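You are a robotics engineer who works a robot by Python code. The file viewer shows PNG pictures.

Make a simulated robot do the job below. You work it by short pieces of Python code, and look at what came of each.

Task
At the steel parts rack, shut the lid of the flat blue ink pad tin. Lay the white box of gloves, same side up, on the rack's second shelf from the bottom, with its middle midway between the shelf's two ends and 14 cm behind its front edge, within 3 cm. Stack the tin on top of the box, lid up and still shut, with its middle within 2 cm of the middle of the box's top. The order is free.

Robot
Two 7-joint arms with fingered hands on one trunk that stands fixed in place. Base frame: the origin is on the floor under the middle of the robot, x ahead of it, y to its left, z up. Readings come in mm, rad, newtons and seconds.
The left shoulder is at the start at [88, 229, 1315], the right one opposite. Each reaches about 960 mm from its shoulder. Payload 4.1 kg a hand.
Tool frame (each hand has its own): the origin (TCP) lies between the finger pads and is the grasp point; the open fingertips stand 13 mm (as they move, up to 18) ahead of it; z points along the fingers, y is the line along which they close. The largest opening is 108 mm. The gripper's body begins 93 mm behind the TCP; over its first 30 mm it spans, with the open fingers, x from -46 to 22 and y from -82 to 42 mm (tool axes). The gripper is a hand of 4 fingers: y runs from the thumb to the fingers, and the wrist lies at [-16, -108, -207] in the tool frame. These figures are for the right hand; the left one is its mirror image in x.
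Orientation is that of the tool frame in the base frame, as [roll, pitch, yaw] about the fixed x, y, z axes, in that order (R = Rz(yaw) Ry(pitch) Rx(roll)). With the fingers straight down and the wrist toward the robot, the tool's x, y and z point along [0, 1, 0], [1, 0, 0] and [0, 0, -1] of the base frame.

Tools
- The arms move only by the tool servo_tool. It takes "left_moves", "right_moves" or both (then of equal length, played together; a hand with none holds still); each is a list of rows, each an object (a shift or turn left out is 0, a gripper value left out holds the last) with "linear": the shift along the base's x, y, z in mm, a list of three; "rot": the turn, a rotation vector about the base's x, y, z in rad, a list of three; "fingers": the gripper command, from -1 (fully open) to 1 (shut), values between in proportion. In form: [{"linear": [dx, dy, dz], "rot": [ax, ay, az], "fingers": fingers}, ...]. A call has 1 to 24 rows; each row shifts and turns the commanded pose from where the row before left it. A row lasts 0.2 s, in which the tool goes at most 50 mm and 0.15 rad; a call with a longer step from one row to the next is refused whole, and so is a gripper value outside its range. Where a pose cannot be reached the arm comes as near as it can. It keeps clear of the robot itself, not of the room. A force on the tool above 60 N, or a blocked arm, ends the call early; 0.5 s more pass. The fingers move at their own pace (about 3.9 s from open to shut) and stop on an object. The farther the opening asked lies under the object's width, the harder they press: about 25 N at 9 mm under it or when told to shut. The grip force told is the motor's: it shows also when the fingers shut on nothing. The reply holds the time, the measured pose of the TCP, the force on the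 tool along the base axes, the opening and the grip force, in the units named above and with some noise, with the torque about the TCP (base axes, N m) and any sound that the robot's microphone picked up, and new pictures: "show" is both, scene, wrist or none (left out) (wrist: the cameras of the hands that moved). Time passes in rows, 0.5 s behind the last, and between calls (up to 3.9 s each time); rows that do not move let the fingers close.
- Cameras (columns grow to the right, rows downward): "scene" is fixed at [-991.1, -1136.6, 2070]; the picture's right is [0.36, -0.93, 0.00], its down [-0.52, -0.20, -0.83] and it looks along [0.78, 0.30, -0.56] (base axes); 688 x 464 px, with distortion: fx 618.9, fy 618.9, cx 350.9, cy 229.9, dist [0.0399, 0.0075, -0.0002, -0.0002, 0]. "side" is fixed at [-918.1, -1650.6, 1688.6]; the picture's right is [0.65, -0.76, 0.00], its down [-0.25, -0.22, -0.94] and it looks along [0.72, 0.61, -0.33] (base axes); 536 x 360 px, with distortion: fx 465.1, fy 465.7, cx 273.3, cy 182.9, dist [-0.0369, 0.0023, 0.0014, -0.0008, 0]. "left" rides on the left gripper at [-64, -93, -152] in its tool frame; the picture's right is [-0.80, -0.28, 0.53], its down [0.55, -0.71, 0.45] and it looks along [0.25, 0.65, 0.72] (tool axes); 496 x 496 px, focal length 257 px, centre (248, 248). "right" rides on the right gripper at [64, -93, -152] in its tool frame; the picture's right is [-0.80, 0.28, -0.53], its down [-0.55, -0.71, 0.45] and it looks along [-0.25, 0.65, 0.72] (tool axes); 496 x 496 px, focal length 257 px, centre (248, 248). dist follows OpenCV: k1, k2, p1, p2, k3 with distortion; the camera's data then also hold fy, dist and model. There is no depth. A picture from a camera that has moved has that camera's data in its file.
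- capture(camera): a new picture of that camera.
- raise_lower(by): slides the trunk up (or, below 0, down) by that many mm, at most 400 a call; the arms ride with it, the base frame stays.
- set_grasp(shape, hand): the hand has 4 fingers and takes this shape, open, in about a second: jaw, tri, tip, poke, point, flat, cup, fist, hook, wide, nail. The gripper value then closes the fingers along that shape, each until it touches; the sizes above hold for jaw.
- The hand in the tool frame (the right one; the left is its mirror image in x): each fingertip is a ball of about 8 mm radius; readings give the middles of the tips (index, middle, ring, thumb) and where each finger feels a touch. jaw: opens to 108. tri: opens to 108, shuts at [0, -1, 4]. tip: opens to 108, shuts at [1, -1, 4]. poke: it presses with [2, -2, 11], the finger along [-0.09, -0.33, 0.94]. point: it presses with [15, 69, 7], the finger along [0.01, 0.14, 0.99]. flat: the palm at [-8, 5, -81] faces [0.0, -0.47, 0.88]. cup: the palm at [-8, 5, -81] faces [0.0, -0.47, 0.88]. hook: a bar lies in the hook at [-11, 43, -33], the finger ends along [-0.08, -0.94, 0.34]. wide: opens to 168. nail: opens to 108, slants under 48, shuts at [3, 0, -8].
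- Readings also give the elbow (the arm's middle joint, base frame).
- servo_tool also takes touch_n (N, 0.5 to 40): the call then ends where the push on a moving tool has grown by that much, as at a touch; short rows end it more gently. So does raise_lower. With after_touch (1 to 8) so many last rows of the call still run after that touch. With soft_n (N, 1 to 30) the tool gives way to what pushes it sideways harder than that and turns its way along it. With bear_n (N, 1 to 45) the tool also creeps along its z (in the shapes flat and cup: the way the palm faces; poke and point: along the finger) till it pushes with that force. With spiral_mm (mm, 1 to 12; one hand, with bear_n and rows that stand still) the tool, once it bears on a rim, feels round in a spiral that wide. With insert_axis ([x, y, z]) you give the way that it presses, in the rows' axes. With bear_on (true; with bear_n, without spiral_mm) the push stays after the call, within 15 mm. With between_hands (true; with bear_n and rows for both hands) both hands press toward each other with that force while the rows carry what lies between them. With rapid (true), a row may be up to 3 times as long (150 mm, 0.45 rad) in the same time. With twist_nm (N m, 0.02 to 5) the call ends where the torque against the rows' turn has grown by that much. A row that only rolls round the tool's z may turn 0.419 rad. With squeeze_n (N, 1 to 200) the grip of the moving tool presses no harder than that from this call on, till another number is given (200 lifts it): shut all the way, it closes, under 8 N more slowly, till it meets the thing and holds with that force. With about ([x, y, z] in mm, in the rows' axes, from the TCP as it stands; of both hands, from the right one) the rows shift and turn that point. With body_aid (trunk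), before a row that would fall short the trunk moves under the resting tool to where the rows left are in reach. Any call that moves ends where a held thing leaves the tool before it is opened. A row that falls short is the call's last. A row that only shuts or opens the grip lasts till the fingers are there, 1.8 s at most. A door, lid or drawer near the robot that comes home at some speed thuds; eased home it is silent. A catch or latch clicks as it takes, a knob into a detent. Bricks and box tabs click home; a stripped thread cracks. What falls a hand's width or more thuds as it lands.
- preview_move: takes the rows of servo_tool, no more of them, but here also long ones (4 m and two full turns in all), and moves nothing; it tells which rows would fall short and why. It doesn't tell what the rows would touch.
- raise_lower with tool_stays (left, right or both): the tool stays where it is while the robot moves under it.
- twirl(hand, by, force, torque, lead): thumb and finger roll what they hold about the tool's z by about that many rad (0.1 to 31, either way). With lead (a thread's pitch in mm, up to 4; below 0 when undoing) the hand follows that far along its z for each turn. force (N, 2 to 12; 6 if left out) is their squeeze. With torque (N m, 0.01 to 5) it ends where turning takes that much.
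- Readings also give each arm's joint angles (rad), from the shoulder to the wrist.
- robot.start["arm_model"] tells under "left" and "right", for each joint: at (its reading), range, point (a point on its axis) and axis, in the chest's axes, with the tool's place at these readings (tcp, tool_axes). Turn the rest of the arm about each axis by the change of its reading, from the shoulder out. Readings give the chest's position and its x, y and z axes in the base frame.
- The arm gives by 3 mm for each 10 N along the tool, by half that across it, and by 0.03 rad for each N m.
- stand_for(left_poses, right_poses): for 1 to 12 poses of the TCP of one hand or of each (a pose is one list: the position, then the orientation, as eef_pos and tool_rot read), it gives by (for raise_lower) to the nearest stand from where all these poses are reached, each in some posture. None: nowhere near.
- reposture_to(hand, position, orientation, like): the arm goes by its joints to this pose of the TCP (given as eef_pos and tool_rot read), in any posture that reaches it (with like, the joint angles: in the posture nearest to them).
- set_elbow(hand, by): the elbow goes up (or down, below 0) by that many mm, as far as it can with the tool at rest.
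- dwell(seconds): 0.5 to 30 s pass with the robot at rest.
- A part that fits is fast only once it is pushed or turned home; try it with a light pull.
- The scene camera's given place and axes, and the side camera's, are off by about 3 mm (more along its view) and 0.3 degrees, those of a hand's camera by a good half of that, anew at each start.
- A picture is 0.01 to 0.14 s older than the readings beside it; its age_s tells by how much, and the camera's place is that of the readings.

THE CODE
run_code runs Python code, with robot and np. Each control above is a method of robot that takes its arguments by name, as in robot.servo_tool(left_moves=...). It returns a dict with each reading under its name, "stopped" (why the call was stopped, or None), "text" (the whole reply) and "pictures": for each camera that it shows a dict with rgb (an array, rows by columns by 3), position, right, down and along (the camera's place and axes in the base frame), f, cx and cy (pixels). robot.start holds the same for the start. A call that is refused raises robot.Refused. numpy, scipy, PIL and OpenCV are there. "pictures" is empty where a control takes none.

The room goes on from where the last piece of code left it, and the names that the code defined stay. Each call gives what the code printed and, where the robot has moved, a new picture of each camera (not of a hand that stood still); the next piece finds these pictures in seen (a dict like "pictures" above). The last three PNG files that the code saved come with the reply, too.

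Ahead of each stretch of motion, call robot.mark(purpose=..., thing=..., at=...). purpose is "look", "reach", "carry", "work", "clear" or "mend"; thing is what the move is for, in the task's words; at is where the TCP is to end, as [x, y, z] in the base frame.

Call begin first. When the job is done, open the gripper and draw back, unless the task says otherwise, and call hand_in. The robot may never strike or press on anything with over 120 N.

Request:
begin()

```text
The code runs in /workdir/runs/start0.
time: 0.0
left_eef_pos: [480.9, -85.0, 1371.3]
left_tool_rot: [-3.14, -0.001, 1.572]
left_contact_force: [0.0, -0.2, 0.2]
left_wrist_torque: [-0.04, -0.02, 0.02]
left_grip_width: 107.5
left_gripper_force: 0.2
left_shape: jaw
left_fingertips: [[-8.4, 60.9, 4.4], [10.1, 61.1, 4.1], [28.5, 61.2, 0.4], [6.8, -60.8, 2.0]]
left_joint angles: [2.18, 0.691, -1.236, 2.054, 1.646, -1.634, 1.85]
left_elbow: [381.6, 278.2, 1559.6]
right_eef_pos: [255.4, -324.2, 1400.8]
right_tool_rot: [-3.141, -0.002, 1.572]
right_contact_force: [0.2, -0.4, -0.3]
right_wrist_torque: [-0.02, 0.0, -0.01]
right_grip_width: 108.0
right_gripper_force: 0.1
right_shape: jaw
right_fingertips: [[9.3, 60.7, 4.3], [-10.5, 62.2, 3.9], [-27.8, 61.6, 0.3], [-6.0, -61.3, 2.3]]
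right_joint angles: [1.419, 2.321, -0.478, 2.222, -0.899, 1.525, -2.56]
right_elbow: [-55.3, -555.3, 1454.0]
trunk travel left (down, up): [-789.0, 151.0]
chest position: [3.2, -2.5, 1282.6]
chest axes: [[1.0, 0.0002, -0.0021], [-0.0002, 1.0, 0.0017], [0.0021, -0.0017, 1.0]]
at 0 s; pictures: scene, right, left, side
```

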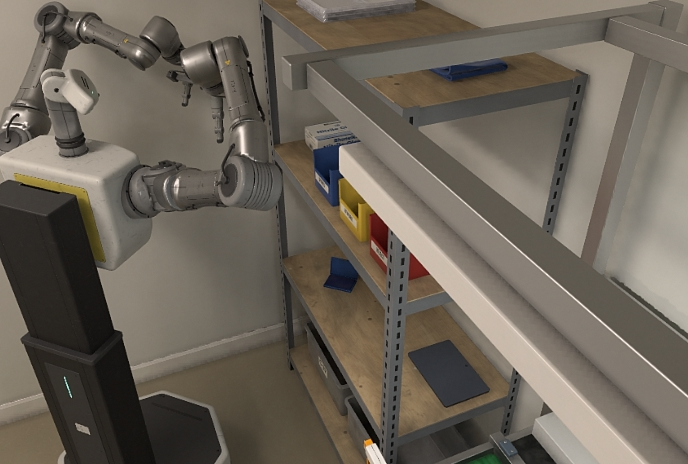

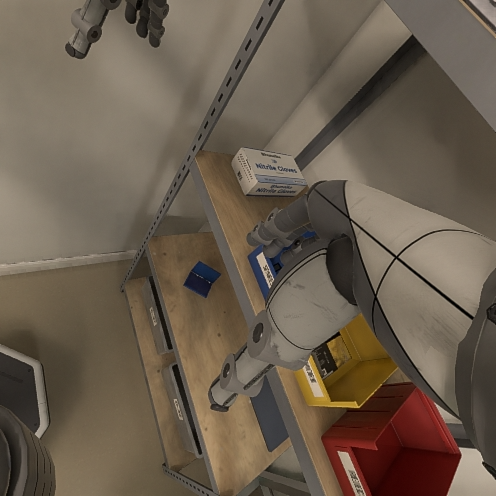

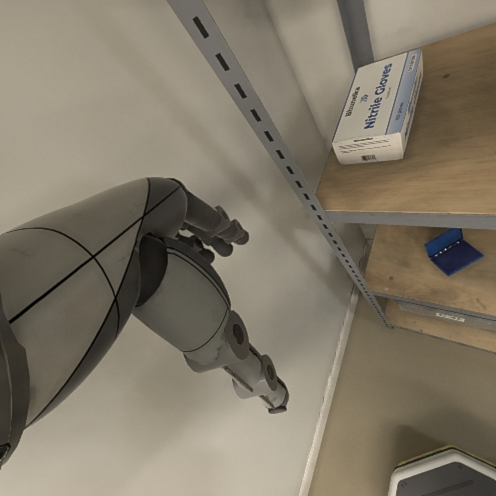

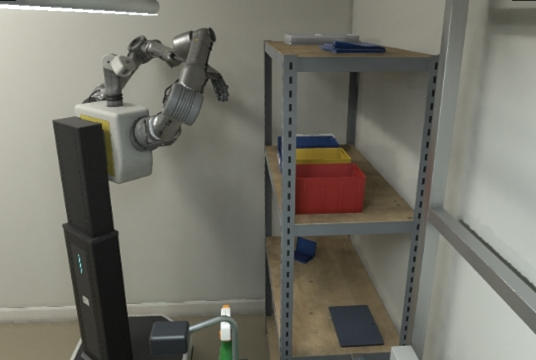

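```python
import pickle, cv2
from PIL import Image
S=robot.start
print(S.keys())
for k,p in S['pictures'].items():
    print(k,{a:(b if a!='rgb' else b.shape) for a,b in p.items()})
print(S['arm_model'])
def save(p,name,scale=2,crop=None):
    im=p['rgb'] if isinstance(p,dict) else p
    im=np.asarray(im).astype(np.uint8)
    if crop: im=im[crop[1]:crop[3],crop[0]:crop[2]]
    im=cv2.resize(im,None,fx=scale,fy=scale,interpolation=cv2.INTER_CUBIC)
    Image.fromarray(im).save(name)
P0=S['pictures']
save(P0['scene'],'a.png',2);save(P0['left'],'b.png',2.5);save(P0['right'],'c.png',2.5)
```

```text
dict_keys(['stopped', 'text', 'time', 'left_eef_pos', 'left_tool_rot', 'left_contact_force', 'left_wrist_torque', 'left_grip_width', 'left_gripper_force', 'left_shape', 'left_fingertips', 'left_joint angles', 'left_elbow', 'right_eef_pos', 'right_tool_rot', 'right_contact_force', 'right_wrist_torque', 'right_grip_width', 'right_gripper_force', 'right_shape', 'right_fingertips', 'right_joint angles', 'right_elbow', 'trunk travel left (down, up)', 'chest position', 'chest axes', 'pictures', 'arm_model'])
scene {'position': array([ -991.1, -1136.6,  2070. ]), 'right': array([ 0.3579, -0.9337,  0.    ]), 'down': array([-0.5196, -0.1992, -0.8309]), 'along': array([ 0.7758,  0.2974, -0.5564]), 'f': 618.9, 'cx': 350.9, 'cy': 229.9, 'fy': 618.9, 'dist': array([ 0.0399,  0.0075, -0.0002, -0.0002,  0.    ]), 'model': 'radial', 'age_s': 0.068, 'rgb': (464, 688, 3)}
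right {'position': array([ 163.6, -261. , 1551.5]), 'right': array([ 0.2846, -0.7994,  0.5291]), 'down': array([-0.7061, -0.548 , -0.4483]), 'along': array([ 0.6484, -0.2461, -0.7205]), 'f': 256.9, 'cx': 248.0, 'cy': 248.0, 'age_s': 0.042, 'rgb': (496, 496, 3)}
left {'position': array([ 387.8, -147.6, 1522.6]), 'right': array([-0.2826, -0.7981, -0.5322]), 'down': array([-0.7065,  0.5484, -0.4472]), 'along': array([ 0.6488,  0.2497, -0.7189]), 'f': 256.9, 'cx': 248.0, 'cy': 248.0, 'age_s': 0.044, 'rgb': (496, 496, 3)}
side {'position': array([ -918.1, -1650.6,  1688.6]), 'right': array([ 0.6514, -0.7587,  0.    ]), 'down': array([-0.2514, -0.2158, -0.9435]), 'along': array([ 0.7159,  0.6146, -0.3313]), 'f': 465.1, 'cx': 273.3, 'cy': 182.9, 'fy': 465.7, 'dist': array([-0.0369,  0.0023,  0.0014, -0.0008,  0.    ]), 'model': 'radial', 'age_s': 0.062, 'rgb': (360, 536, 3)}
{'left': {'at': [2.18044, 0.69098, -1.23622, 2.05338, 1.64585, -1.6345, 1.85005], 'range': [[-1.15192, 2.96706], [-0.40143, 2.56563], [-2.56563, 2.56563], [0.03491, 2.51327], [-2.86234, 2.86234], [-2.00713, 2.00713], [-3.00197, 3.00197]], 'point': [[67.3, 167.9, 0.2], [85.1, 231.4, 32.8], [172.0, 255.4, 103.9], [378.1, 280.6, 276.2], [373.7, 170.8, 284.6], [366.1, -62.5, 297.3], [399.3, -62.6, 253.5]], 'axis': [[0.0006, -0.9558, -0.2939], [-0.5742, -0.2409, 0.7825], [-0.7567, -0.2087, -0.6196], [0.645, -0.0836, -0.7596], [0.2566, 0.96, 0.1122], [-0.7661, 0.2728, -0.5819], [-0.6044, 0.0021, 0.7967]], 'slides': [False, False, False, False, False, False, False], 'tcp': [475.0, -79.3, 90.8], 'tool_axes': [[-0.001, 1.0, -0.0034], [1.0, 0.0011, 0.0032], [0.0032, -0.0034, -1.0]]}, 'right': {'at': [1.4193, 2.32076, -0.47909, 2.22198, -0.89919, 1.52472, -2.56005], 'range': [[-1.15192, 2.96706], [-0.40143, 2.56563],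 [-2.56563, 2.56563], [0.03491, 2.51327], [-2.86234, 2.86234], [-2.00713, 2.00713], [-3.00197, 3.00197]], 'point': [[67.3, -163.5, 0.7], [88.8, -231.6, 18.5], [39.3, -328.1, 56.4], [-59.0, -551.7, 171.1], [13.7, -513.8, 244.7], [140.6, -335.9, 328.0], [173.9, -336.0, 284.1]], 'axis': [[-0.0006, -0.9548, 0.2972], [-0.1489, -0.2938, -0.9442], [-0.4306, -0.8403, 0.3293], [-0.7213, 0.5397, 0.434], [0.6925, 0.5496, 0.4674], [-0.4381, 0.835, -0.3329], [0.6045, -0.0004, -0.7966]], 'slides': [False, False, False, False, False, False, False], 'tcp': [249.5, -319.9, 121.3], 'tool_axes': [[-0.0006, 1.0, -0.001], [1.0, 0.0006, 0.0034], [0.0034, -0.001, -1.0]]}}
at 0 s; pictures: a.png, b.png, c.png
```

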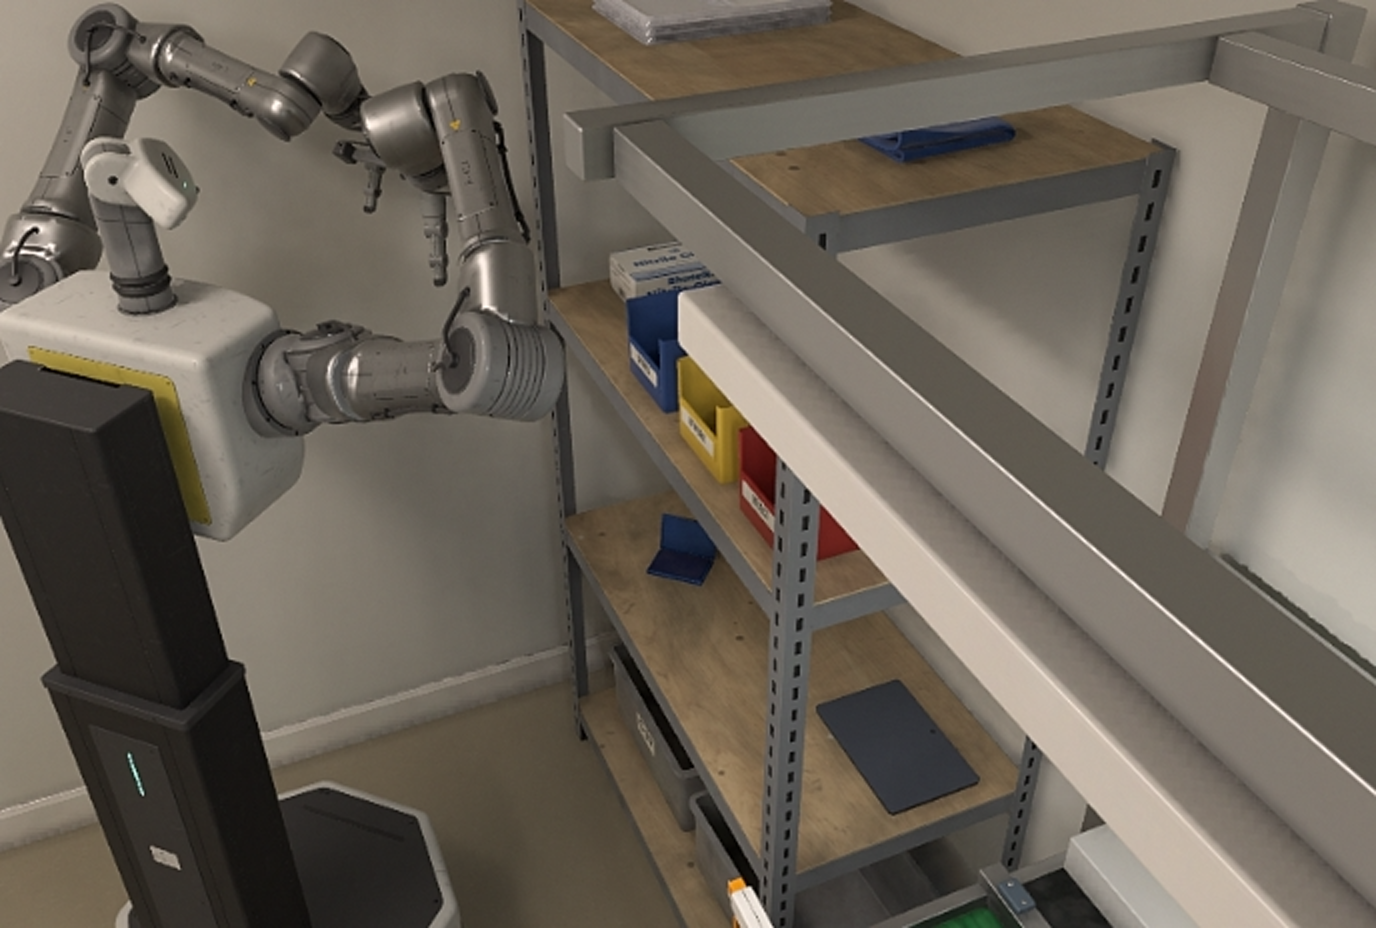

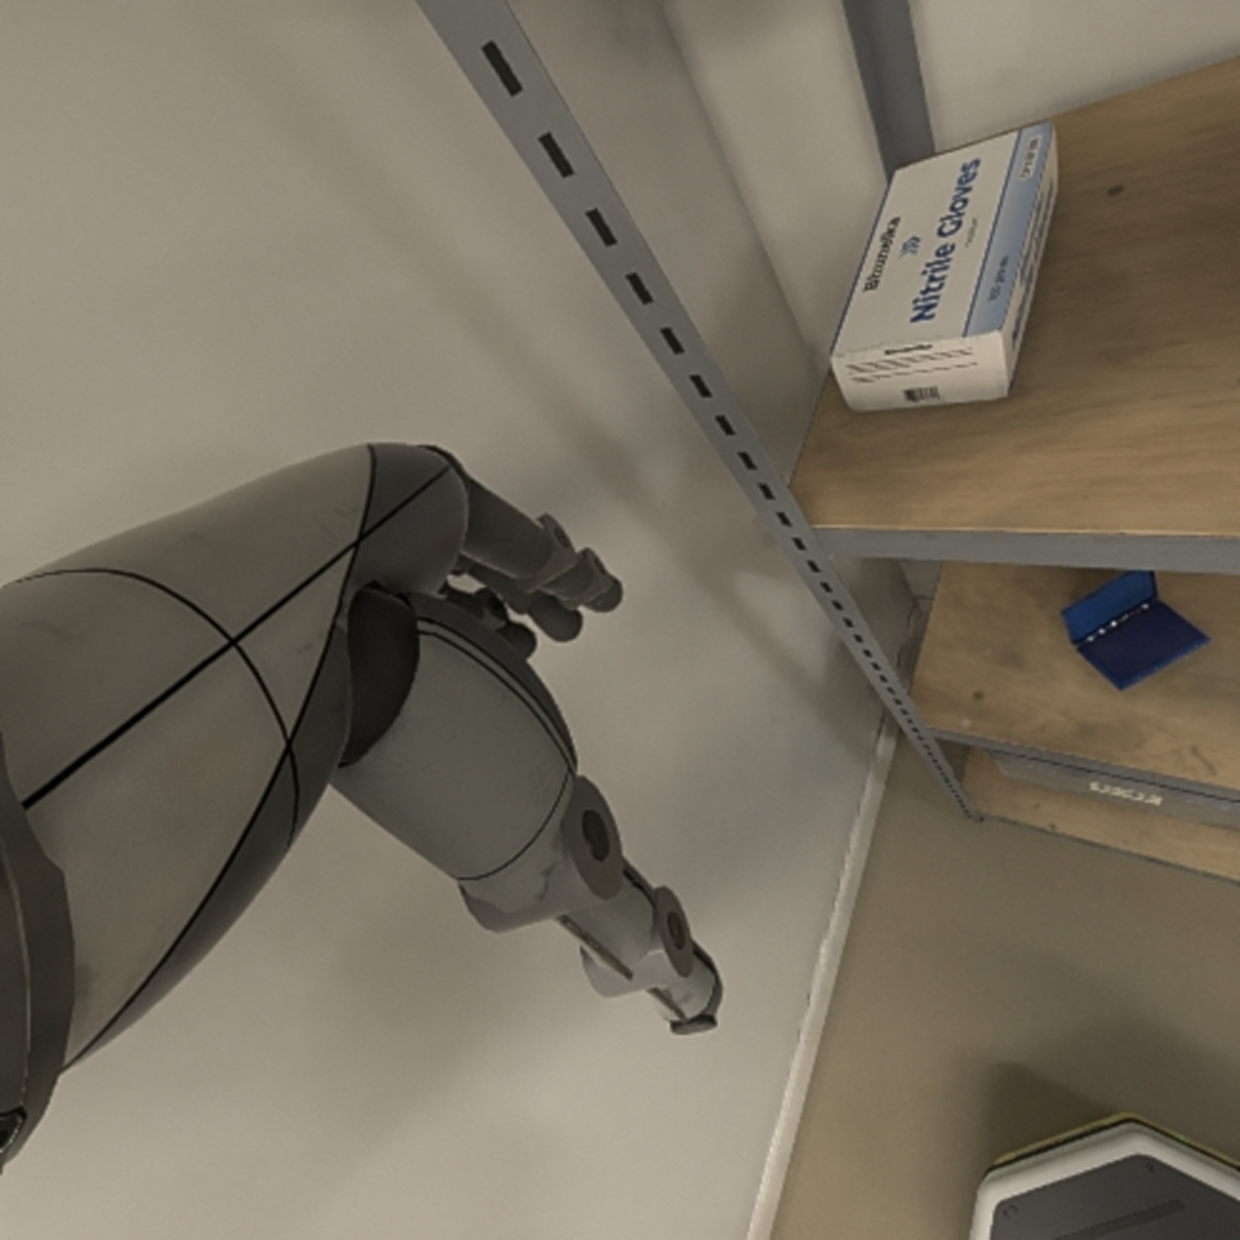

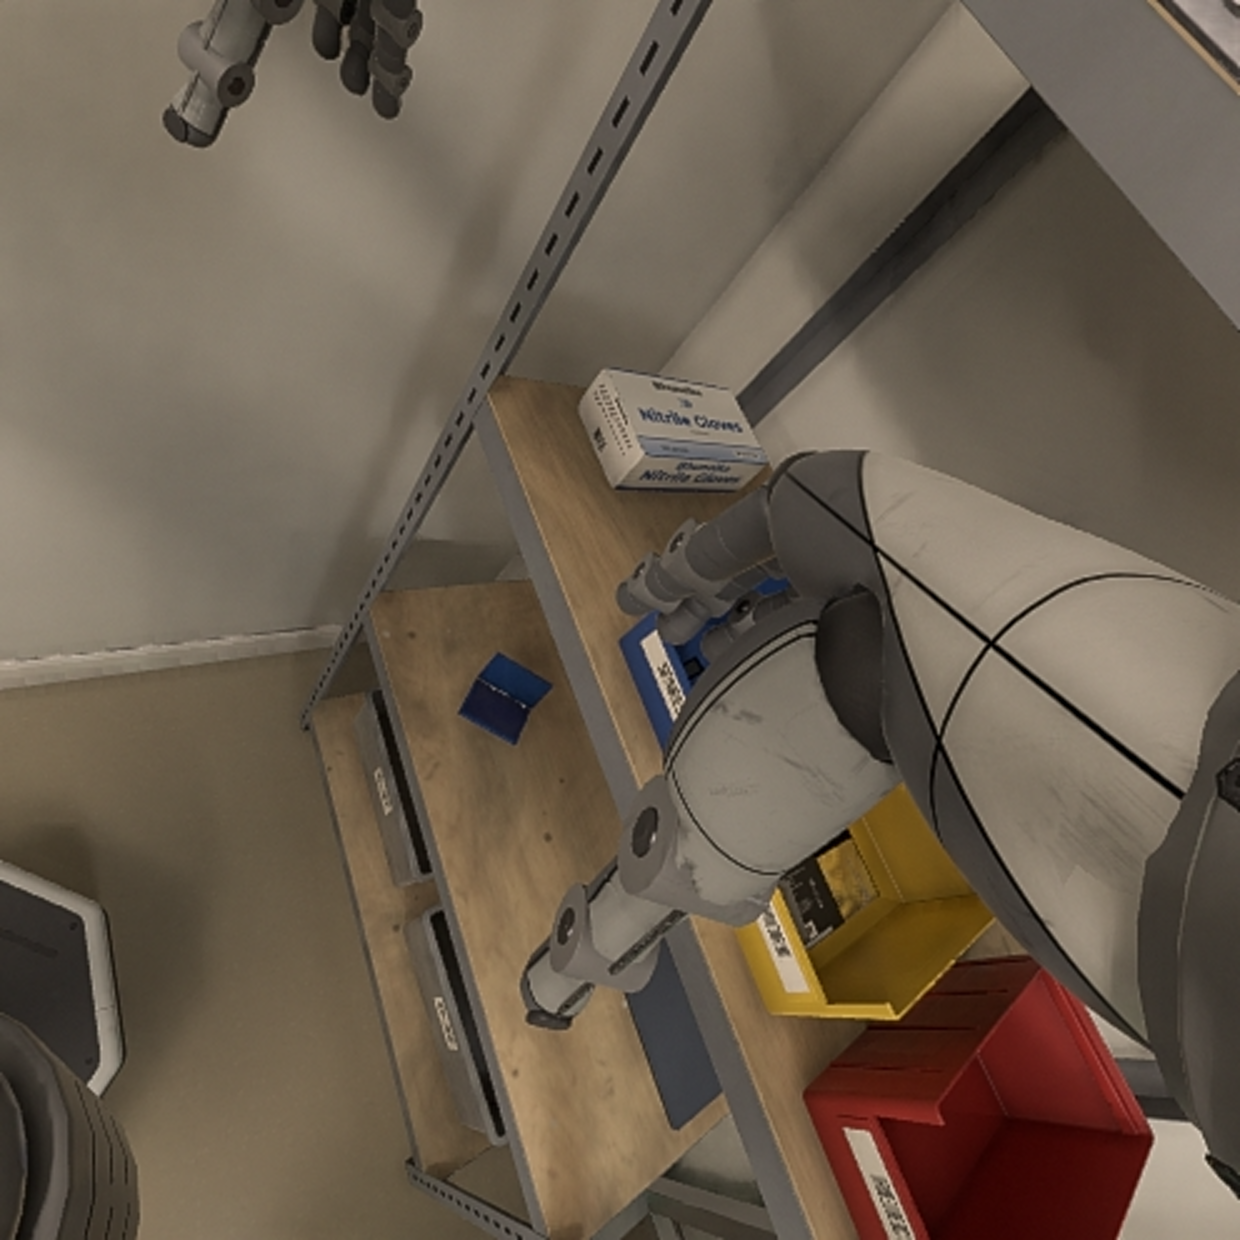

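```python
def cap(cam,n=5):
    ps=[robot.capture(camera=cam)['pictures'][cam] for _ in range(n)]
    p=dict(ps[-1]); p['rgb']=np.mean([q['rgb'] for q in ps],axis=0)
    for k in ['position','right','down','along']: p[k]=np.mean([q[k] for q in ps],axis=0)
    return p
A={c:cap(c) for c in ['scene','side','left','right']}
def ray(p,uv):
    u,v=uv
    K=np.array([[p['f'],0,p['cx']],[0,p.get('fy',p['f']),p['cy']],[0,0,1]])
    d=p.get('dist',np.zeros(5))
    x,y=cv2.undistortPoints(np.array([[[u,v]]],float),K,np.array(d,float))[0,0]
    r=x*np.array(p['right'])+y*np.array(p['down'])+np.array(p['along'])
    return np.array(p['position'],float),r/np.linalg.norm(r)
def proj(p,X):
    X=np.atleast_2d(np.array(X,float))-p['position']
    c=np.stack([X@p['right'],X@p['down'],X@p['along']],1)
    K=np.array([[p['f'],0,p['cx']],[0,p.get('fy',p['f']),p['cy']],[0,0,1]])
    d=p.get('dist',np.zeros(5))
    return cv2.projectPoints(c,np.zeros(3),np.zeros(3),K,np.array(d,float))[0][:,0]
def tri(obs):
    M=np.zeros((3,3));b=np.zeros(3)
    for p,uv in obs:
        o,r=ray(p,uv);Q=np.eye(3)-np.outer(r,r);M+=Q;b+=Q@o
    X=np.linalg.solve(M,b)
    return X.round(1),[ (proj(p,X)[0]-uv).round(1).tolist() for p,uv in obs]
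def onz(p,uv,z):
    o,r=ray(p,uv);return (o+r*(z-o[2])/r[2]).round(1)
def zoom(p,name,crop,scale=6,pts=None,lines=None,gamma=1.0,grid=10):
    im=np.clip(255*(np.asarray(p['rgb'],float)/255)**gamma,0,255).astype(np.uint8)
    x0,y0,x1,y1=crop
    im=cv2.resize(im[y0:y1,x0:x1],None,fx=scale,fy=scale,interpolation=cv2.INTER_CUBIC).copy()
    T=lambda u,v:(int(round((u-x0+0.5)*scale-0.5)),int(round((v-y0+0.5)*scale-0.5)))
    if grid:
        for u in range((x0//grid+1)*grid,x1,grid):
            a=T(u,y0)[0];cv2.line(im,(a,0),(a,8),(255,255,0),1);cv2.putText(im,str(u),(a-12,20),0,0.38,(255,255,0),1)
            for v in range((y0//grid+1)*grid,y1,grid): cv2.circle(im,T(u,v),1,(255,255,0),-1)
        for v in range((y0//grid+1)*grid,y1,grid):
            a=T(x0,v)[1];cv2.line(im,(0,a),(8,a),(255,255,0),1);cv2.putText(im,str(v),(10,a+4),0,0.38,(255,255,0),1)
    if pts is not None:
        for uv in proj(p,pts): cv2.circle(im,T(*uv),3,(255,0,0),1)
    if lines is not None:
        for a,b in lines:
            q=proj(p,np.linspace(a,b,12))
            for i in range(11): cv2.line(im,T(*q[i]),T(*q[i+1]),(0,255,0),1,cv2.LINE_AA)
    Image.fromarray(im).save(name)
zoom(A['scene'],'a.png',(250,110,400,310),6,gamma=0.7)
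zoom(A['scene'],'b.png',(340,270,540,464),6,gamma=0.7)
zoom(A['side'],'c.png',(240,20,460,360),4,gamma=0.7)
```

```text
at 0 s; pictures: a.png, b.png, c.png
```

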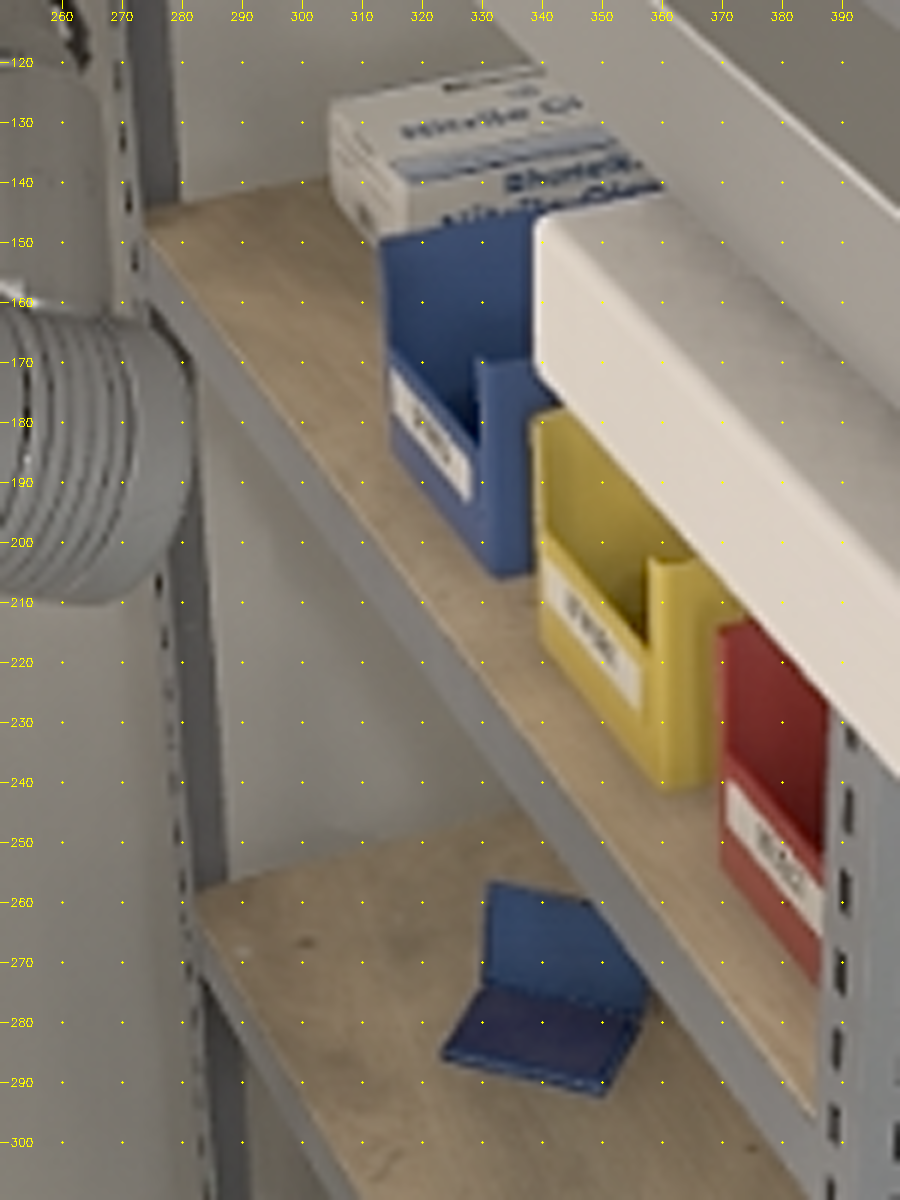

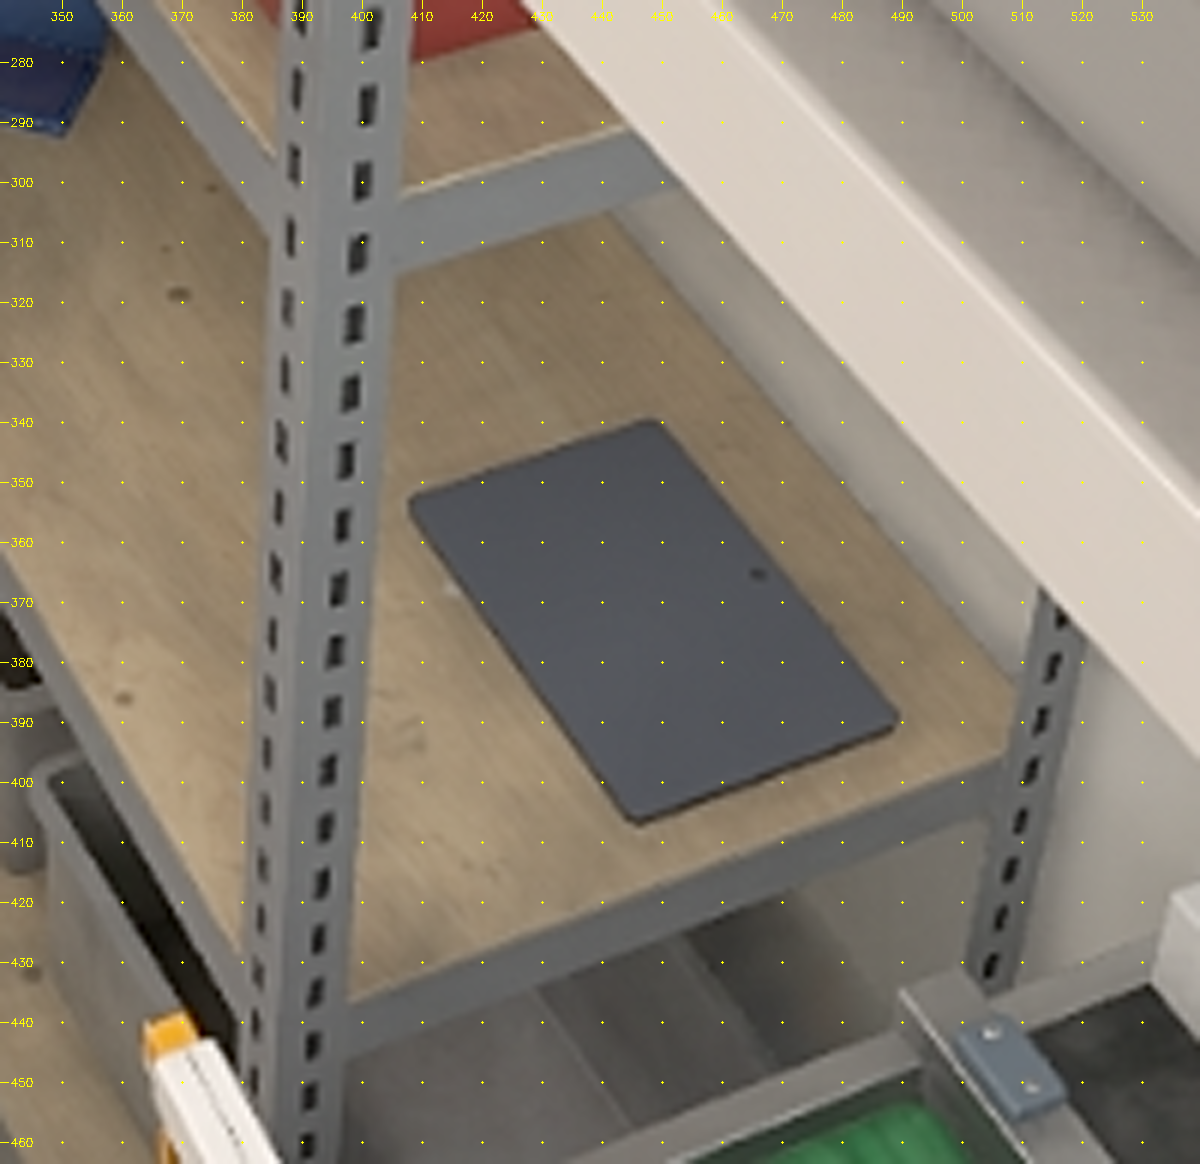

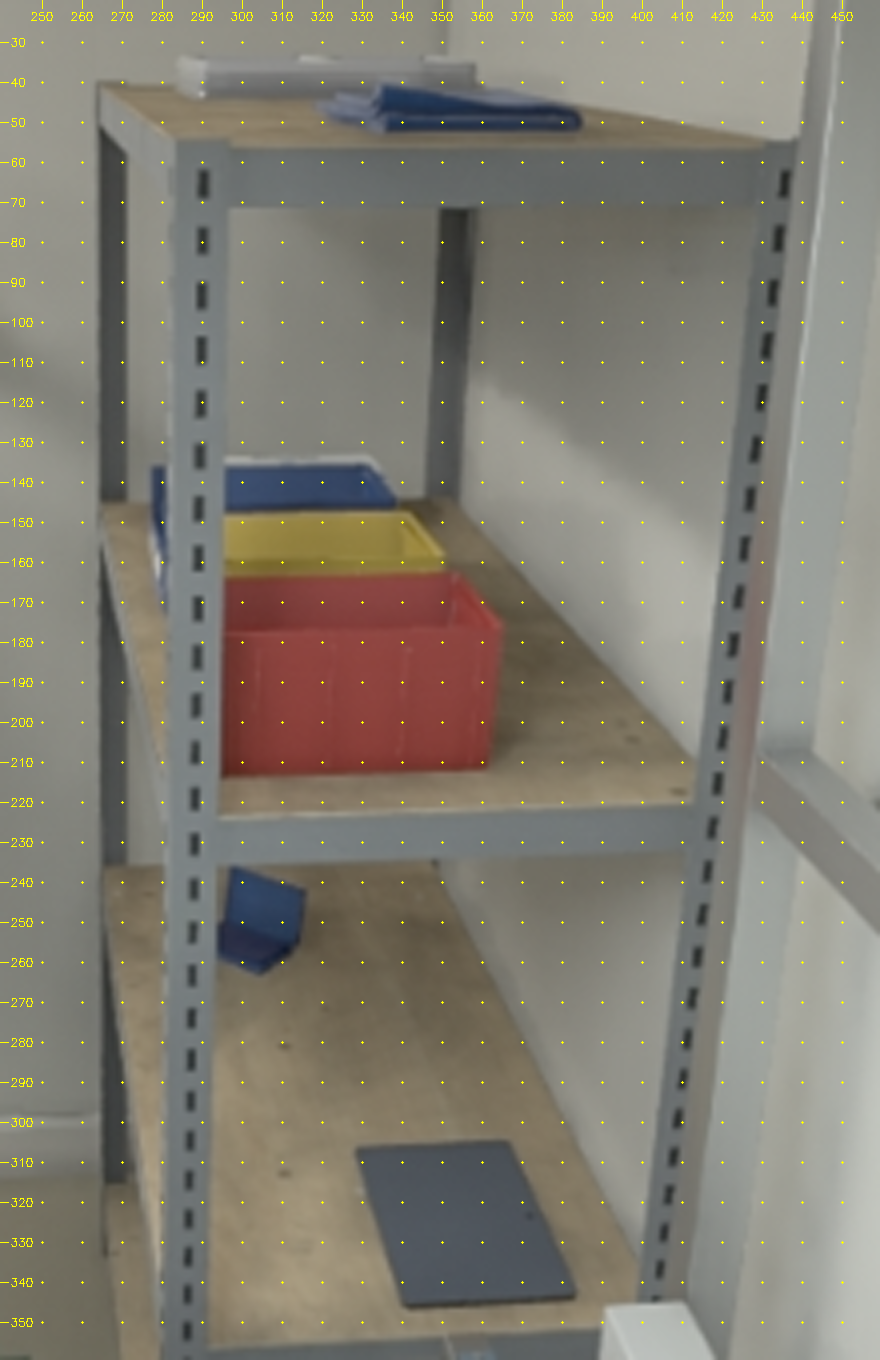

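```python
zoom(A['left'],'a.png',(300,20,496,350),4,gamma=0.7)
zoom(A['right'],'b.png',(110,130,320,360),5,gamma=0.7)
zoom(A['right'],'c.png',(140,330,340,496),5,gamma=0.7)
```

```text
at 0 s; pictures: a.png, b.png, c.png
```

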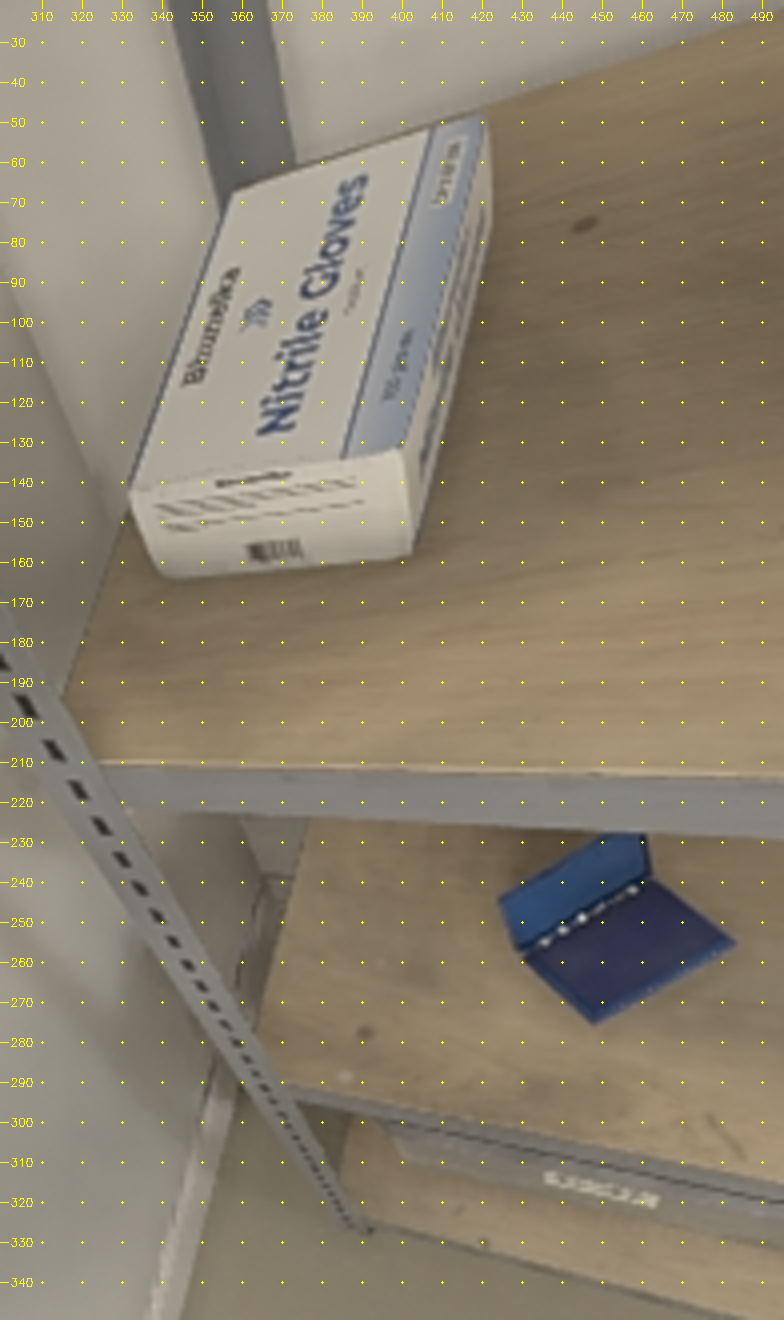

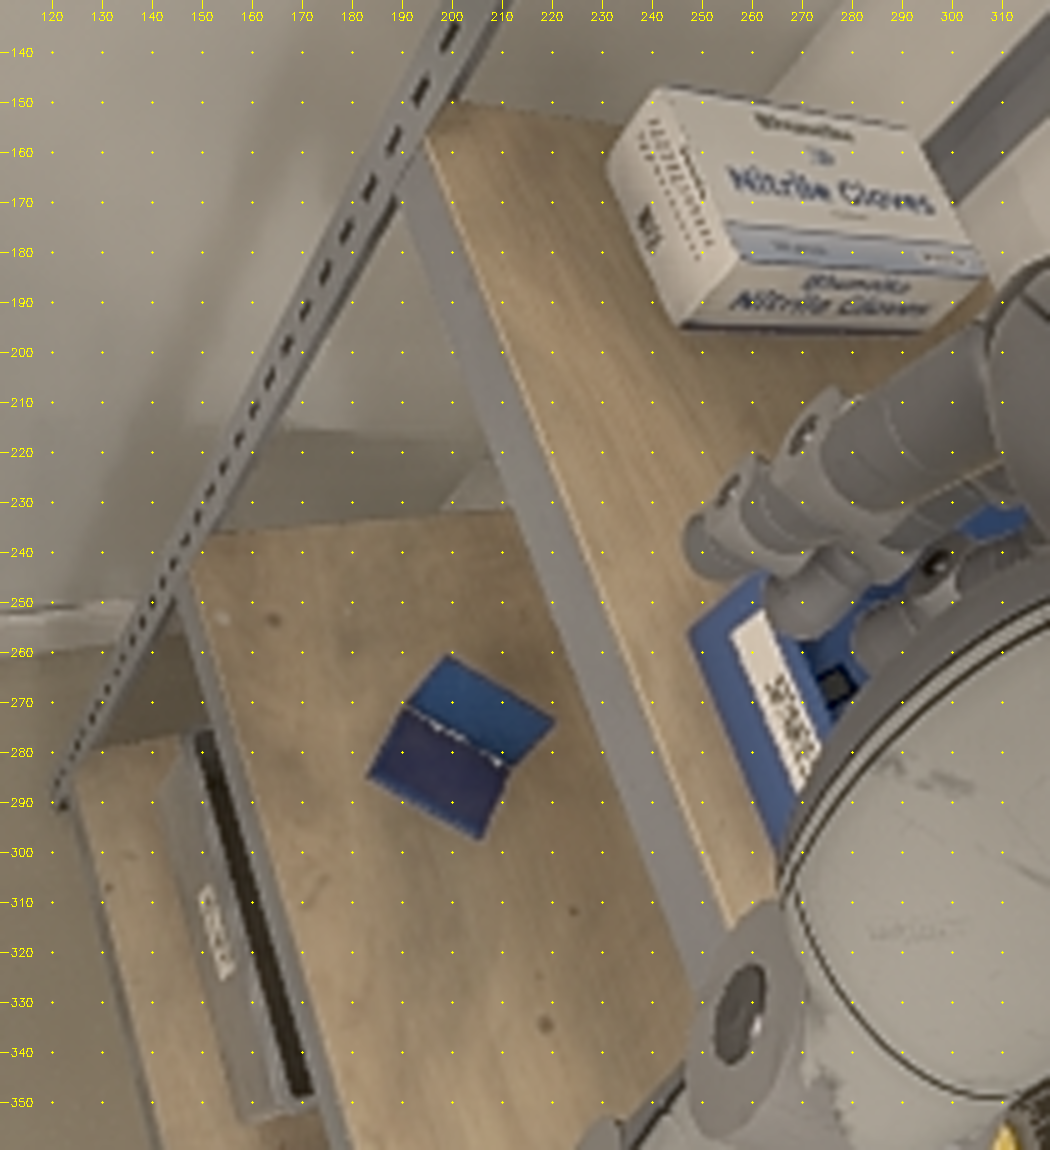

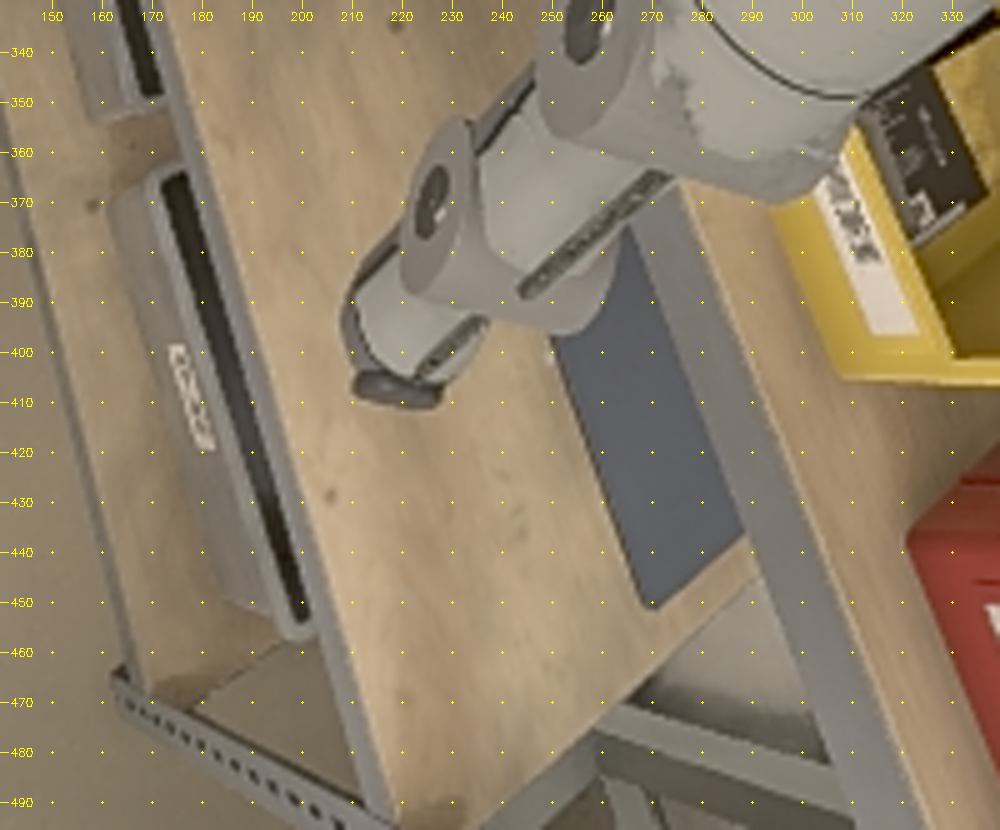

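```python
from scipy.optimize import least_squares
from scipy.spatial.transform import Rotation as Rot
obs={
'k1':dict(scene=(300.8,266.7),left=(390.6,277.4),right=(164.3,253.5),side=(277,243)),
'w':dict(scene=(290,268),left=(386,288.5),right=(154,253.2)),
'k2':dict(scene=(369.4,318.5),right=(218.7,334.4),side=(310.5,280.8)),
'k3':dict(scene=(375,301),right=(224.3,311.7)),
'k4':dict(scene=(360.3,386),right=(205.6,428.7)),
'tab':dict(scene=(445.5,407.5),right=(269.5,452),side=(340.5,346.5)),
'tFL':dict(scene=(323,285.5),left=(448,275.5),right=(183,284.8)),
'tFR':dict(scene=(350,292),left=(483.5,255),right=(205.7,297.6),side=(305,263)),
'lTL':dict(scene=(331,256.5),left=(424,244.3),right=(198.7,260.3),side=(297.5,236.2)),
'lTR':dict(right=(220.8,273.6),side=(316,242)),
'bTFL':dict(scene=(304.5,126.5),left=(331.5,142.5),right=(241,146.8)),
'bTFR':dict(scene=(317.5,140),left=(400,131.5),right=(257.7,182.5)),
'bTBL':dict(left=(357.5,67),right=(291.5,155)),
'bTBR':dict(left=(420.5,48),right=(307.5,184.5)),
'bBFL':dict(left=(341,164),right=(231,163),scene=(304.7,141.5)),
'bBFR':dict(left=(403,157.5),right=(245.3,195.5)),
'foot':dict(left=(391.5,327),right=(122,290.5)),
}
for k,o in obs.items(): print(k,*tri([(A[c],uv) for c,uv in o.items()]))
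def adj(p,d):
    q=dict(p);R=Rot.from_rotvec(d[3:]).as_matrix()
    q['position']=p['position']+d[:3]
    for k in ['right','down','along']: q[k]=R@p[k]
    return q
cams=['scene','side','left','right']
keys=list(obs)
def res(x):
    r=[];C={}
    for i,c in enumerate(cams):
        d=x[6*i:6*i+6];s=1 if i<2 else 0.6
        r+=list(d[:3]/(3*s))+list(d[3:]/(0.004*s));C[c]=adj(A[c],d)
    for j,k in enumerate(keys):
        X=x[24+3*j:27+3*j]
        for c,uv in obs[k].items(): r+=list((proj(C[c],X)[0]-uv)/0.6)
    return np.array(r)
x0=np.concatenate([np.zeros(24)]+[tri([(A[c],uv) for c,uv in obs[k].items()])[0] for k in keys])
sol=least_squares(res,x0,x_scale=np.r_[np.tile([1,1,1,.001,.001,.001],4),np.ones(3*len(keys))])
C={c:adj(A[c],sol.x[6*i:6*i+6]) for i,c in enumerate(cams)}
print(sol.x[:24].reshape(4,6).round(4))
for k,o in obs.items(): print(k,*tri([(C[c],uv) for c,uv in o.items()]))
```

```text
k1 [ 738.2 -259.4  602. ] [[-1.1, 0.7], [0.6, 1.3], [1.0, -0.9], [0.8, -0.2]]
w [ 714.3 -226.4  603.8] [[-0.6, 0.6], [0.5, 0.8], [1.3, -1.0]]
k2 [ 551.3 -609.4  602.1] [[-1.4, 0.8], [0.8, -0.2], [0.6, -0.2]]
k3 [ 651.1 -597.6  599.1] [[-0.9, 0.8], [0.9, -0.4]]
k4 [ 254.7 -687.   600.1] [[-1.0, 0.6], [1.0, -0.6]]
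tab [ 266.6 -951.4  601.4] [[-1.4, 0.6], [0.4, 0.0], [0.9, -0.2]]
tFL [ 659.3 -389.6  605.5] [[-0.6, 0.7], [0.4, 0.9], [1.3, -0.9]]
tFR [ 661.9 -496.6  604. ] [[-0.7, 0.6], [0.5, 1.8], [1.0, -0.8], [0.8, -0.3]]
lTL [ 748.  -385.1  677.8] [[-1.0, 0.7], [0.6, 1.4], [0.7, -0.7], [1.0, -0.4]]
lTR [ 747.2 -491.3  677.9] [[0.2, -0.1], [-0.1, 0.1]]
bTFL [ 819.4 -267.5 1159.9] [[-0.3, 1.2], [0.3, 0.7], [1.4, -1.7]]
bTFR [ 735.8 -353.3 1159.7] [[-0.4, 1.4], [0.9, 0.6], [1.5, -2.1]]
bTBL [ 971.7 -417.9 1158.7] [[0.1, 2.6], [1.3, -0.7]]
bTBR [ 894.  -504.9 1154.2] [[-0.1, 1.8], [0.9, -0.4]]
bBFL [ 811.3 -268.7 1104.4] [[1.0, -0.2], [1.1, -2.3], [-0.5, 1.7]]
bBFR [ 743.7 -354.7 1087.8] [[-0.3, 1.4], [0.8, -0.2]]
foot [ 754.6 -181.2  -32.1] [[-0.4, 0.6], [0.8, 0.0]]
[[ 4.7350e-01 -7.2000e-03 -9.8770e-01 -1.4000e-03  2.7000e-03  5.0000e-04]
 [ 2.7650e-01 -1.2937e+00 -4.3710e-01 -3.0000e-03  4.0000e-04 -2.6000e-03]
 [-8.5540e-01  5.6300e-02 -1.3429e+00  2.0000e-03  1.5000e-03 -5.0000e-04]
 [ 5.8530e-01  4.1200e-01  1.8558e+00 -1.2000e-03 -2.3000e-03 -3.0000e-04]]
k1 [ 744.4 -259.9  591. ] [[-0.2, 0.0], [-0.0, -0.1], [0.3, -0.0], [-0.1, 0.1]]
w [ 718.3 -225.7  593.7] [[-0.2, 0.1], [-0.1, -0.1], [0.2, 0.1]]
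k2 [ 557.1 -612.3  592.9] [[-0.1, -0.1], [0.1, 0.0], [0.0, 0.1]]
k3 [ 656.  -599.5  590.1] [[0.0, -0.0], [-0.0, 0.0]]
k4 [ 256.1 -689.6  592.7] [[-0.1, 0.0], [0.1, -0.1]]
tab [ 268.8 -955.9  595.5] [[0.0, -0.3], [-0.3, 0.2], [0.2, 0.0]]
tFL [ 661.9 -390.2  596.9] [[-0.1, 0.0], [-0.2, -0.0], [0.2, 0.1]]
tFR [ 666.  -499.   595.1] [[0.3, -0.1], [-0.3, 0.4], [0.2, 0.0], [-0.2, -0.0]]
lTL [ 753.6 -386.7  668.2] [[0.0, -0.0], [-0.2, 0.1], [-0.1, 0.2], [0.2, -0.2]]
lTR [ 757.6 -495.1  669.1] [[0.1, -0.0], [-0.0, 0.0]]
bTFL [ 821.3 -267.5 1156.1] [[0.0, -0.2], [-0.0, 0.3], [0.1, 0.1]]
bTFR [ 737.2 -353.7 1156.1] [[0.0, 0.1], [0.3, 0.1], [0.0, -0.3]]
bTBL [ 964.1 -415.3 1163.4] [[0.0, 0.7], [0.4, -0.2]]
bTBR [ 887.6 -501.6 1158.7] [[0.0, -0.3], [-0.2, 0.1]]
bBFL [ 814.  -268.6 1099.8] [[0.5, -0.6], [-0.2, -0.6], [-0.0, 0.4]]
bBFR [ 737.1 -352.1 1095. ] [[0.0, -0.2], [-0.1, 0.1]]
foot [ 744.8 -181.     2.7] [[0.0, -0.0], [-0.0, 0.0]]
at 0 s; pictures: none, as the robot has not moved
```

```python
z2=592
print('front2',[onz(C['right'],uv,z2) for uv in [(147.5,243),(180,358),(219.5,495)]],[onz(C['left'],uv,z2) for uv in [(372,290),(495,316)]],[onz(C['scene'],uv,z2) for uv in [(282.5,262),(309.5,309),(340,362.5),(380,431.5)]])
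print('left2',[onz(C['right'],uv,z2) for uv in [(152,236.5),(211,231.5)]],[onz(C['left'],uv,z2) for uv in [(363,277),(377,224)]],[onz(C['scene'],uv,z2) for uv in [(288,256.7),(337,245)]])
print('right2',[onz(C['scene'],uv,z2) for uv in [(398,436.3),(507,395)]],[onz(C['right'],uv,z2) for uv in [(234,495),(289,437)]])
print('back2',[onz(C['scene'],uv,z2) for uv in [(441,305),(509,385)]],[onz(C['side'],uv,z2) for uv in [(349,237),(399,334)]])
for z3 in [1085,1092,1100]:
  print('front3',[onz(C['right'],uv,z3) for uv in [(194.3,157),(255.3,315),(275.5,366),(325,495)]],[onz(C['left'],uv,z3) for uv in [(325,210),(495,213.5)]],[onz(C['scene'],uv,z3) for uv in [(274,148),(385,295)]])
```

```text
front2 [array([ 743.6, -180.9,  592. ]), array([ 413.9, -507.9,  592. ]), array([ 116.9, -805.6,  592. ])] [array([ 736.9, -186.5,  592. ]), array([ 516.3, -402.2,  592. ])] [array([ 745.5, -180.4,  592. ]), array([ 528. , -395.2,  592. ]), array([ 325.9, -594.1,  592. ]), array([ 118.5, -800.9,  592. ])]
left2 [array([ 781.3, -179.2,  592. ]), array([ 985.3, -382.1,  592. ])] [array([ 793.4, -188. ,  592. ]), array([ 948.4, -344.8,  592. ])] [array([ 785.2, -185.3,  592. ]), array([ 930.7, -338.3,  592. ])]
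right2 [array([ 121.5, -854. ,  592. ]), array([  385.4, -1118.7,   592. ])] [array([ 128.8, -856.2,  592. ]), array([  340., -1036.,   592.])]
back2 [array([ 718.6, -829.9,  592. ]), array([  427.6, -1118.1,   592. ])] [array([1047.8, -507. ,  592. ]), array([  471.6, -1080.6,   592. ])]
front3 [array([ 751.4, -180.9, 1085. ]), array([ 434.7, -496.2, 1085. ]), array([ 356.4, -575.9, 1085. ]), array([ 191. , -739.4, 1085. ])] [array([ 744.9, -184.7, 1085. ]), array([ 561.8, -366.8, 1085. ])] [array([ 758.1, -174.7, 1085. ]), array([ 135. , -794.7, 1085. ])]
front3 [array([ 742.6, -182.1, 1092. ]), array([ 430.7, -492.6, 1092. ]), array([ 353.6, -571.2, 1092. ]), array([ 190.6, -732.2, 1092. ])] [array([ 739.1, -184.2, 1092. ]), array([ 559. , -363.3, 1092. ])] [array([ 745.7, -181.5, 1092. ]), array([ 127. , -797.2, 1092. ])]
front3 [array([ 732.6, -183.5, 1100. ]), array([ 426.1, -488.6, 1100. ]), array([ 350.3, -565.8, 1100. ]), array([ 190.2, -724.1, 1100. ])] [array([ 732.6, -183.5, 1100. ]), array([ 555.8, -359.3, 1100. ])] [array([ 731.4, -189.3, 1100. ]), array([ 117.8, -799.9, 1100. ])]
at 0 s; pictures: none, as the robot has not moved
```

```python
s=np.sqrt(.5)
U=np.array([s,-s,0]);V=np.array([s,s,0]);Z=np.array([0,0,1.])
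RK=np.stack([U,V,Z],1)
W=lambda u,v,z:RK@np.array([u,v,z],float)
K_=lambda X:(np.array(X,float)@RK).round(1)
print('blue FL bottom',K_(onz(C['right'],(247.5,256),1095)),K_(onz(C['scene'],(315,185),1095)))
def onplane(p,uv,n,d):
    o,r=ray(p,uv);return o+r*(d-o@n)/(r@n)
print('blue FL top',K_(tri([(C['scene'],(313,149.5)),(C['side'],(277.5,136))])[0]))
print('red',K_(tri([(C['right'],(462,455)),(C['side'],(365,175))])[0]))
print('beams',[K_(onplane(C['side'],uv,V,-520)) for uv in [(330,56.5),(330,71),(330,222),(330,234.5),(330,354)]])
print('spray',K_(tri([(C['scene'],(368,440)),(C['side'],(226,307))])[0]))
print('bench post',K_(tri([(C['scene'],(660,3)),(C['side'],(452,2))])[0]),)
print('lamp end',tri([(C['scene'],(341,165)),(C['side'],(158,10))]), K_(tri([(C['scene'],(341,165)),(C['side'],(158,10))])[0]))
AM=S['arm_model']
def fk(hand,q,chest=None,axes=None):
    m=AM[hand]; T=np.eye(4);pts=[]
    for i in range(7):
        p=np.array(m['point'][i]);a=np.array(m['axis'][i]);a=a/np.linalg.norm(a)
        pts.append(T[:3,:3]@p+T[:3,3])
        R=Rot.from_rotvec(a*(q[i]-m['at'][i])).as_matrix()
        D=np.eye(4);D[:3,:3]=R;D[:3,3]=p-R@p;T=T@D
    tcp=T[:3,:3]@np.array(m['tcp'])+T[:3,3]
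    R=T[:3,:3]@np.array(m['tool_axes']).T
    c=np.array(S['chest position'] if chest is None else chest);Ax=np.array(S['chest axes'] if axes is None else axes).T
    return np.array(pts)@Ax.T+c,Ax@tcp+c,Ax@R
for h in ['left','right']:
    pts,t,R=fk(h,S[h+'_joint angles']);print(K_(pts),t,R.round(3))
def Rbox(th,yaw=0):
    z=U*np.sin(th)-Z*np.cos(th);y=V;x=np.cross(y,z)
    return Rot.from_rotvec([0,0,yaw]).as_matrix()@np.stack([x,y,z],1)
rpy=lambda R:Rot.from_matrix(R).as_euler('xyz').tolist()
for th in [0,20,30,45]:
    R=Rbox(np.radians(th))
    for p in [W(876,331,1132),W(520,200,1160),W(520,-46,700),W(792,-46,630)]:
        print(th,K_(p),robot.stand_for(right_poses=[list(p)+rpy(R)])['text'])
zoom(A['left'],'a.png',(410,215,496,290),12,gamma=0.6,grid=5)
zoom(A['right'],'b.png',(170,250,235,310),15,gamma=0.6,grid=5)
zoom(A['scene'],'c.png',(310,245,375,305),15,gamma=0.6,grid=5)
```

```text
blue FL bottom [ 693.6   93.  1095. ] [ 690.8   93.2 1095. ]
blue FL top [ 688.2   91.6 1220.3]
red [ 918.1 -450.6 1221.2]
beams [array([ 777.5, -520. , 1591.5]), array([ 779.1, -520. , 1552.4]), array([ 798.3, -520. , 1095.4]), array([ 800.2, -520. , 1052.7]), array([ 820.9, -520. ,  594.3])]
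spray [ 478.9 -748.3  961.3]
bench post [1055.4 -672.6 1755.8]
lamp end (array([-350.8, -878.9, 1703.8]), [[0.8, -1.1], [-0.6, 0.6]]) [ 373.4 -869.5 1703.8]
[[ -67.1  166.8 1282.9]
 [ -99.4  224.3 1315.6]
 [ -54.7  302.8 1386.5]
 [  73.7  466.5 1558.4]
 [ 148.2  385.7 1566.6]
 [ 307.8  215.3 1578.8]
 [ 331.2  238.7 1534.9]] [ 478.21821135  -81.91403949 1371.99971874] [[-0.     1.     0.   ]
 [ 1.     0.001 -0.002]
 [-0.002  0.001 -1.   ]]
[[ 167.2  -67.5 1282.9]
 [ 230.7 -100.4 1300.5]
 [ 264.  -203.7 1338.4]
 [ 352.9 -431.2 1452.9]
 [ 377.6 -353.  1526.5]
 [ 341.6 -137.5 1609.8]
 [ 365.1 -114.  1565.9]] [ 252.87102865 -322.49405821 1402.9507829 ] [[-0.001  1.     0.002]
 [ 1.     0.001  0.   ]
 [ 0.     0.002 -1.   ]]
0 [ 876.  331. 1132.] by: None
0 [ 520.  200. 1160.] by: 0.0
0 [520. -46. 700.] by: 0.0
0 [792. -46. 630.] by: -400.0
20 [ 876.  331. 1132.] by: 0.0
20 [ 520.  200. 1160.] by: 0.0
20 [520. -46. 700.] by: 0.0
20 [792. -46. 630.] by: -200.0
30 [ 876.  331. 1132.] by: 0.0
30 [ 520.  200. 1160.] by: 0.0
30 [520. -46. 700.] by: 0.0
30 [792. -46. 630.] by: -200.0
45 [ 876.  331. 1132.] by: 0.0
45 [ 520.  200. 1160.] by: 0.0
45 [520. -46. 700.] by: 0.0
45 [792. -46. 630.] by: -200.0
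at 0 s; pictures: scene, side, a.png, b.png, c.png
```

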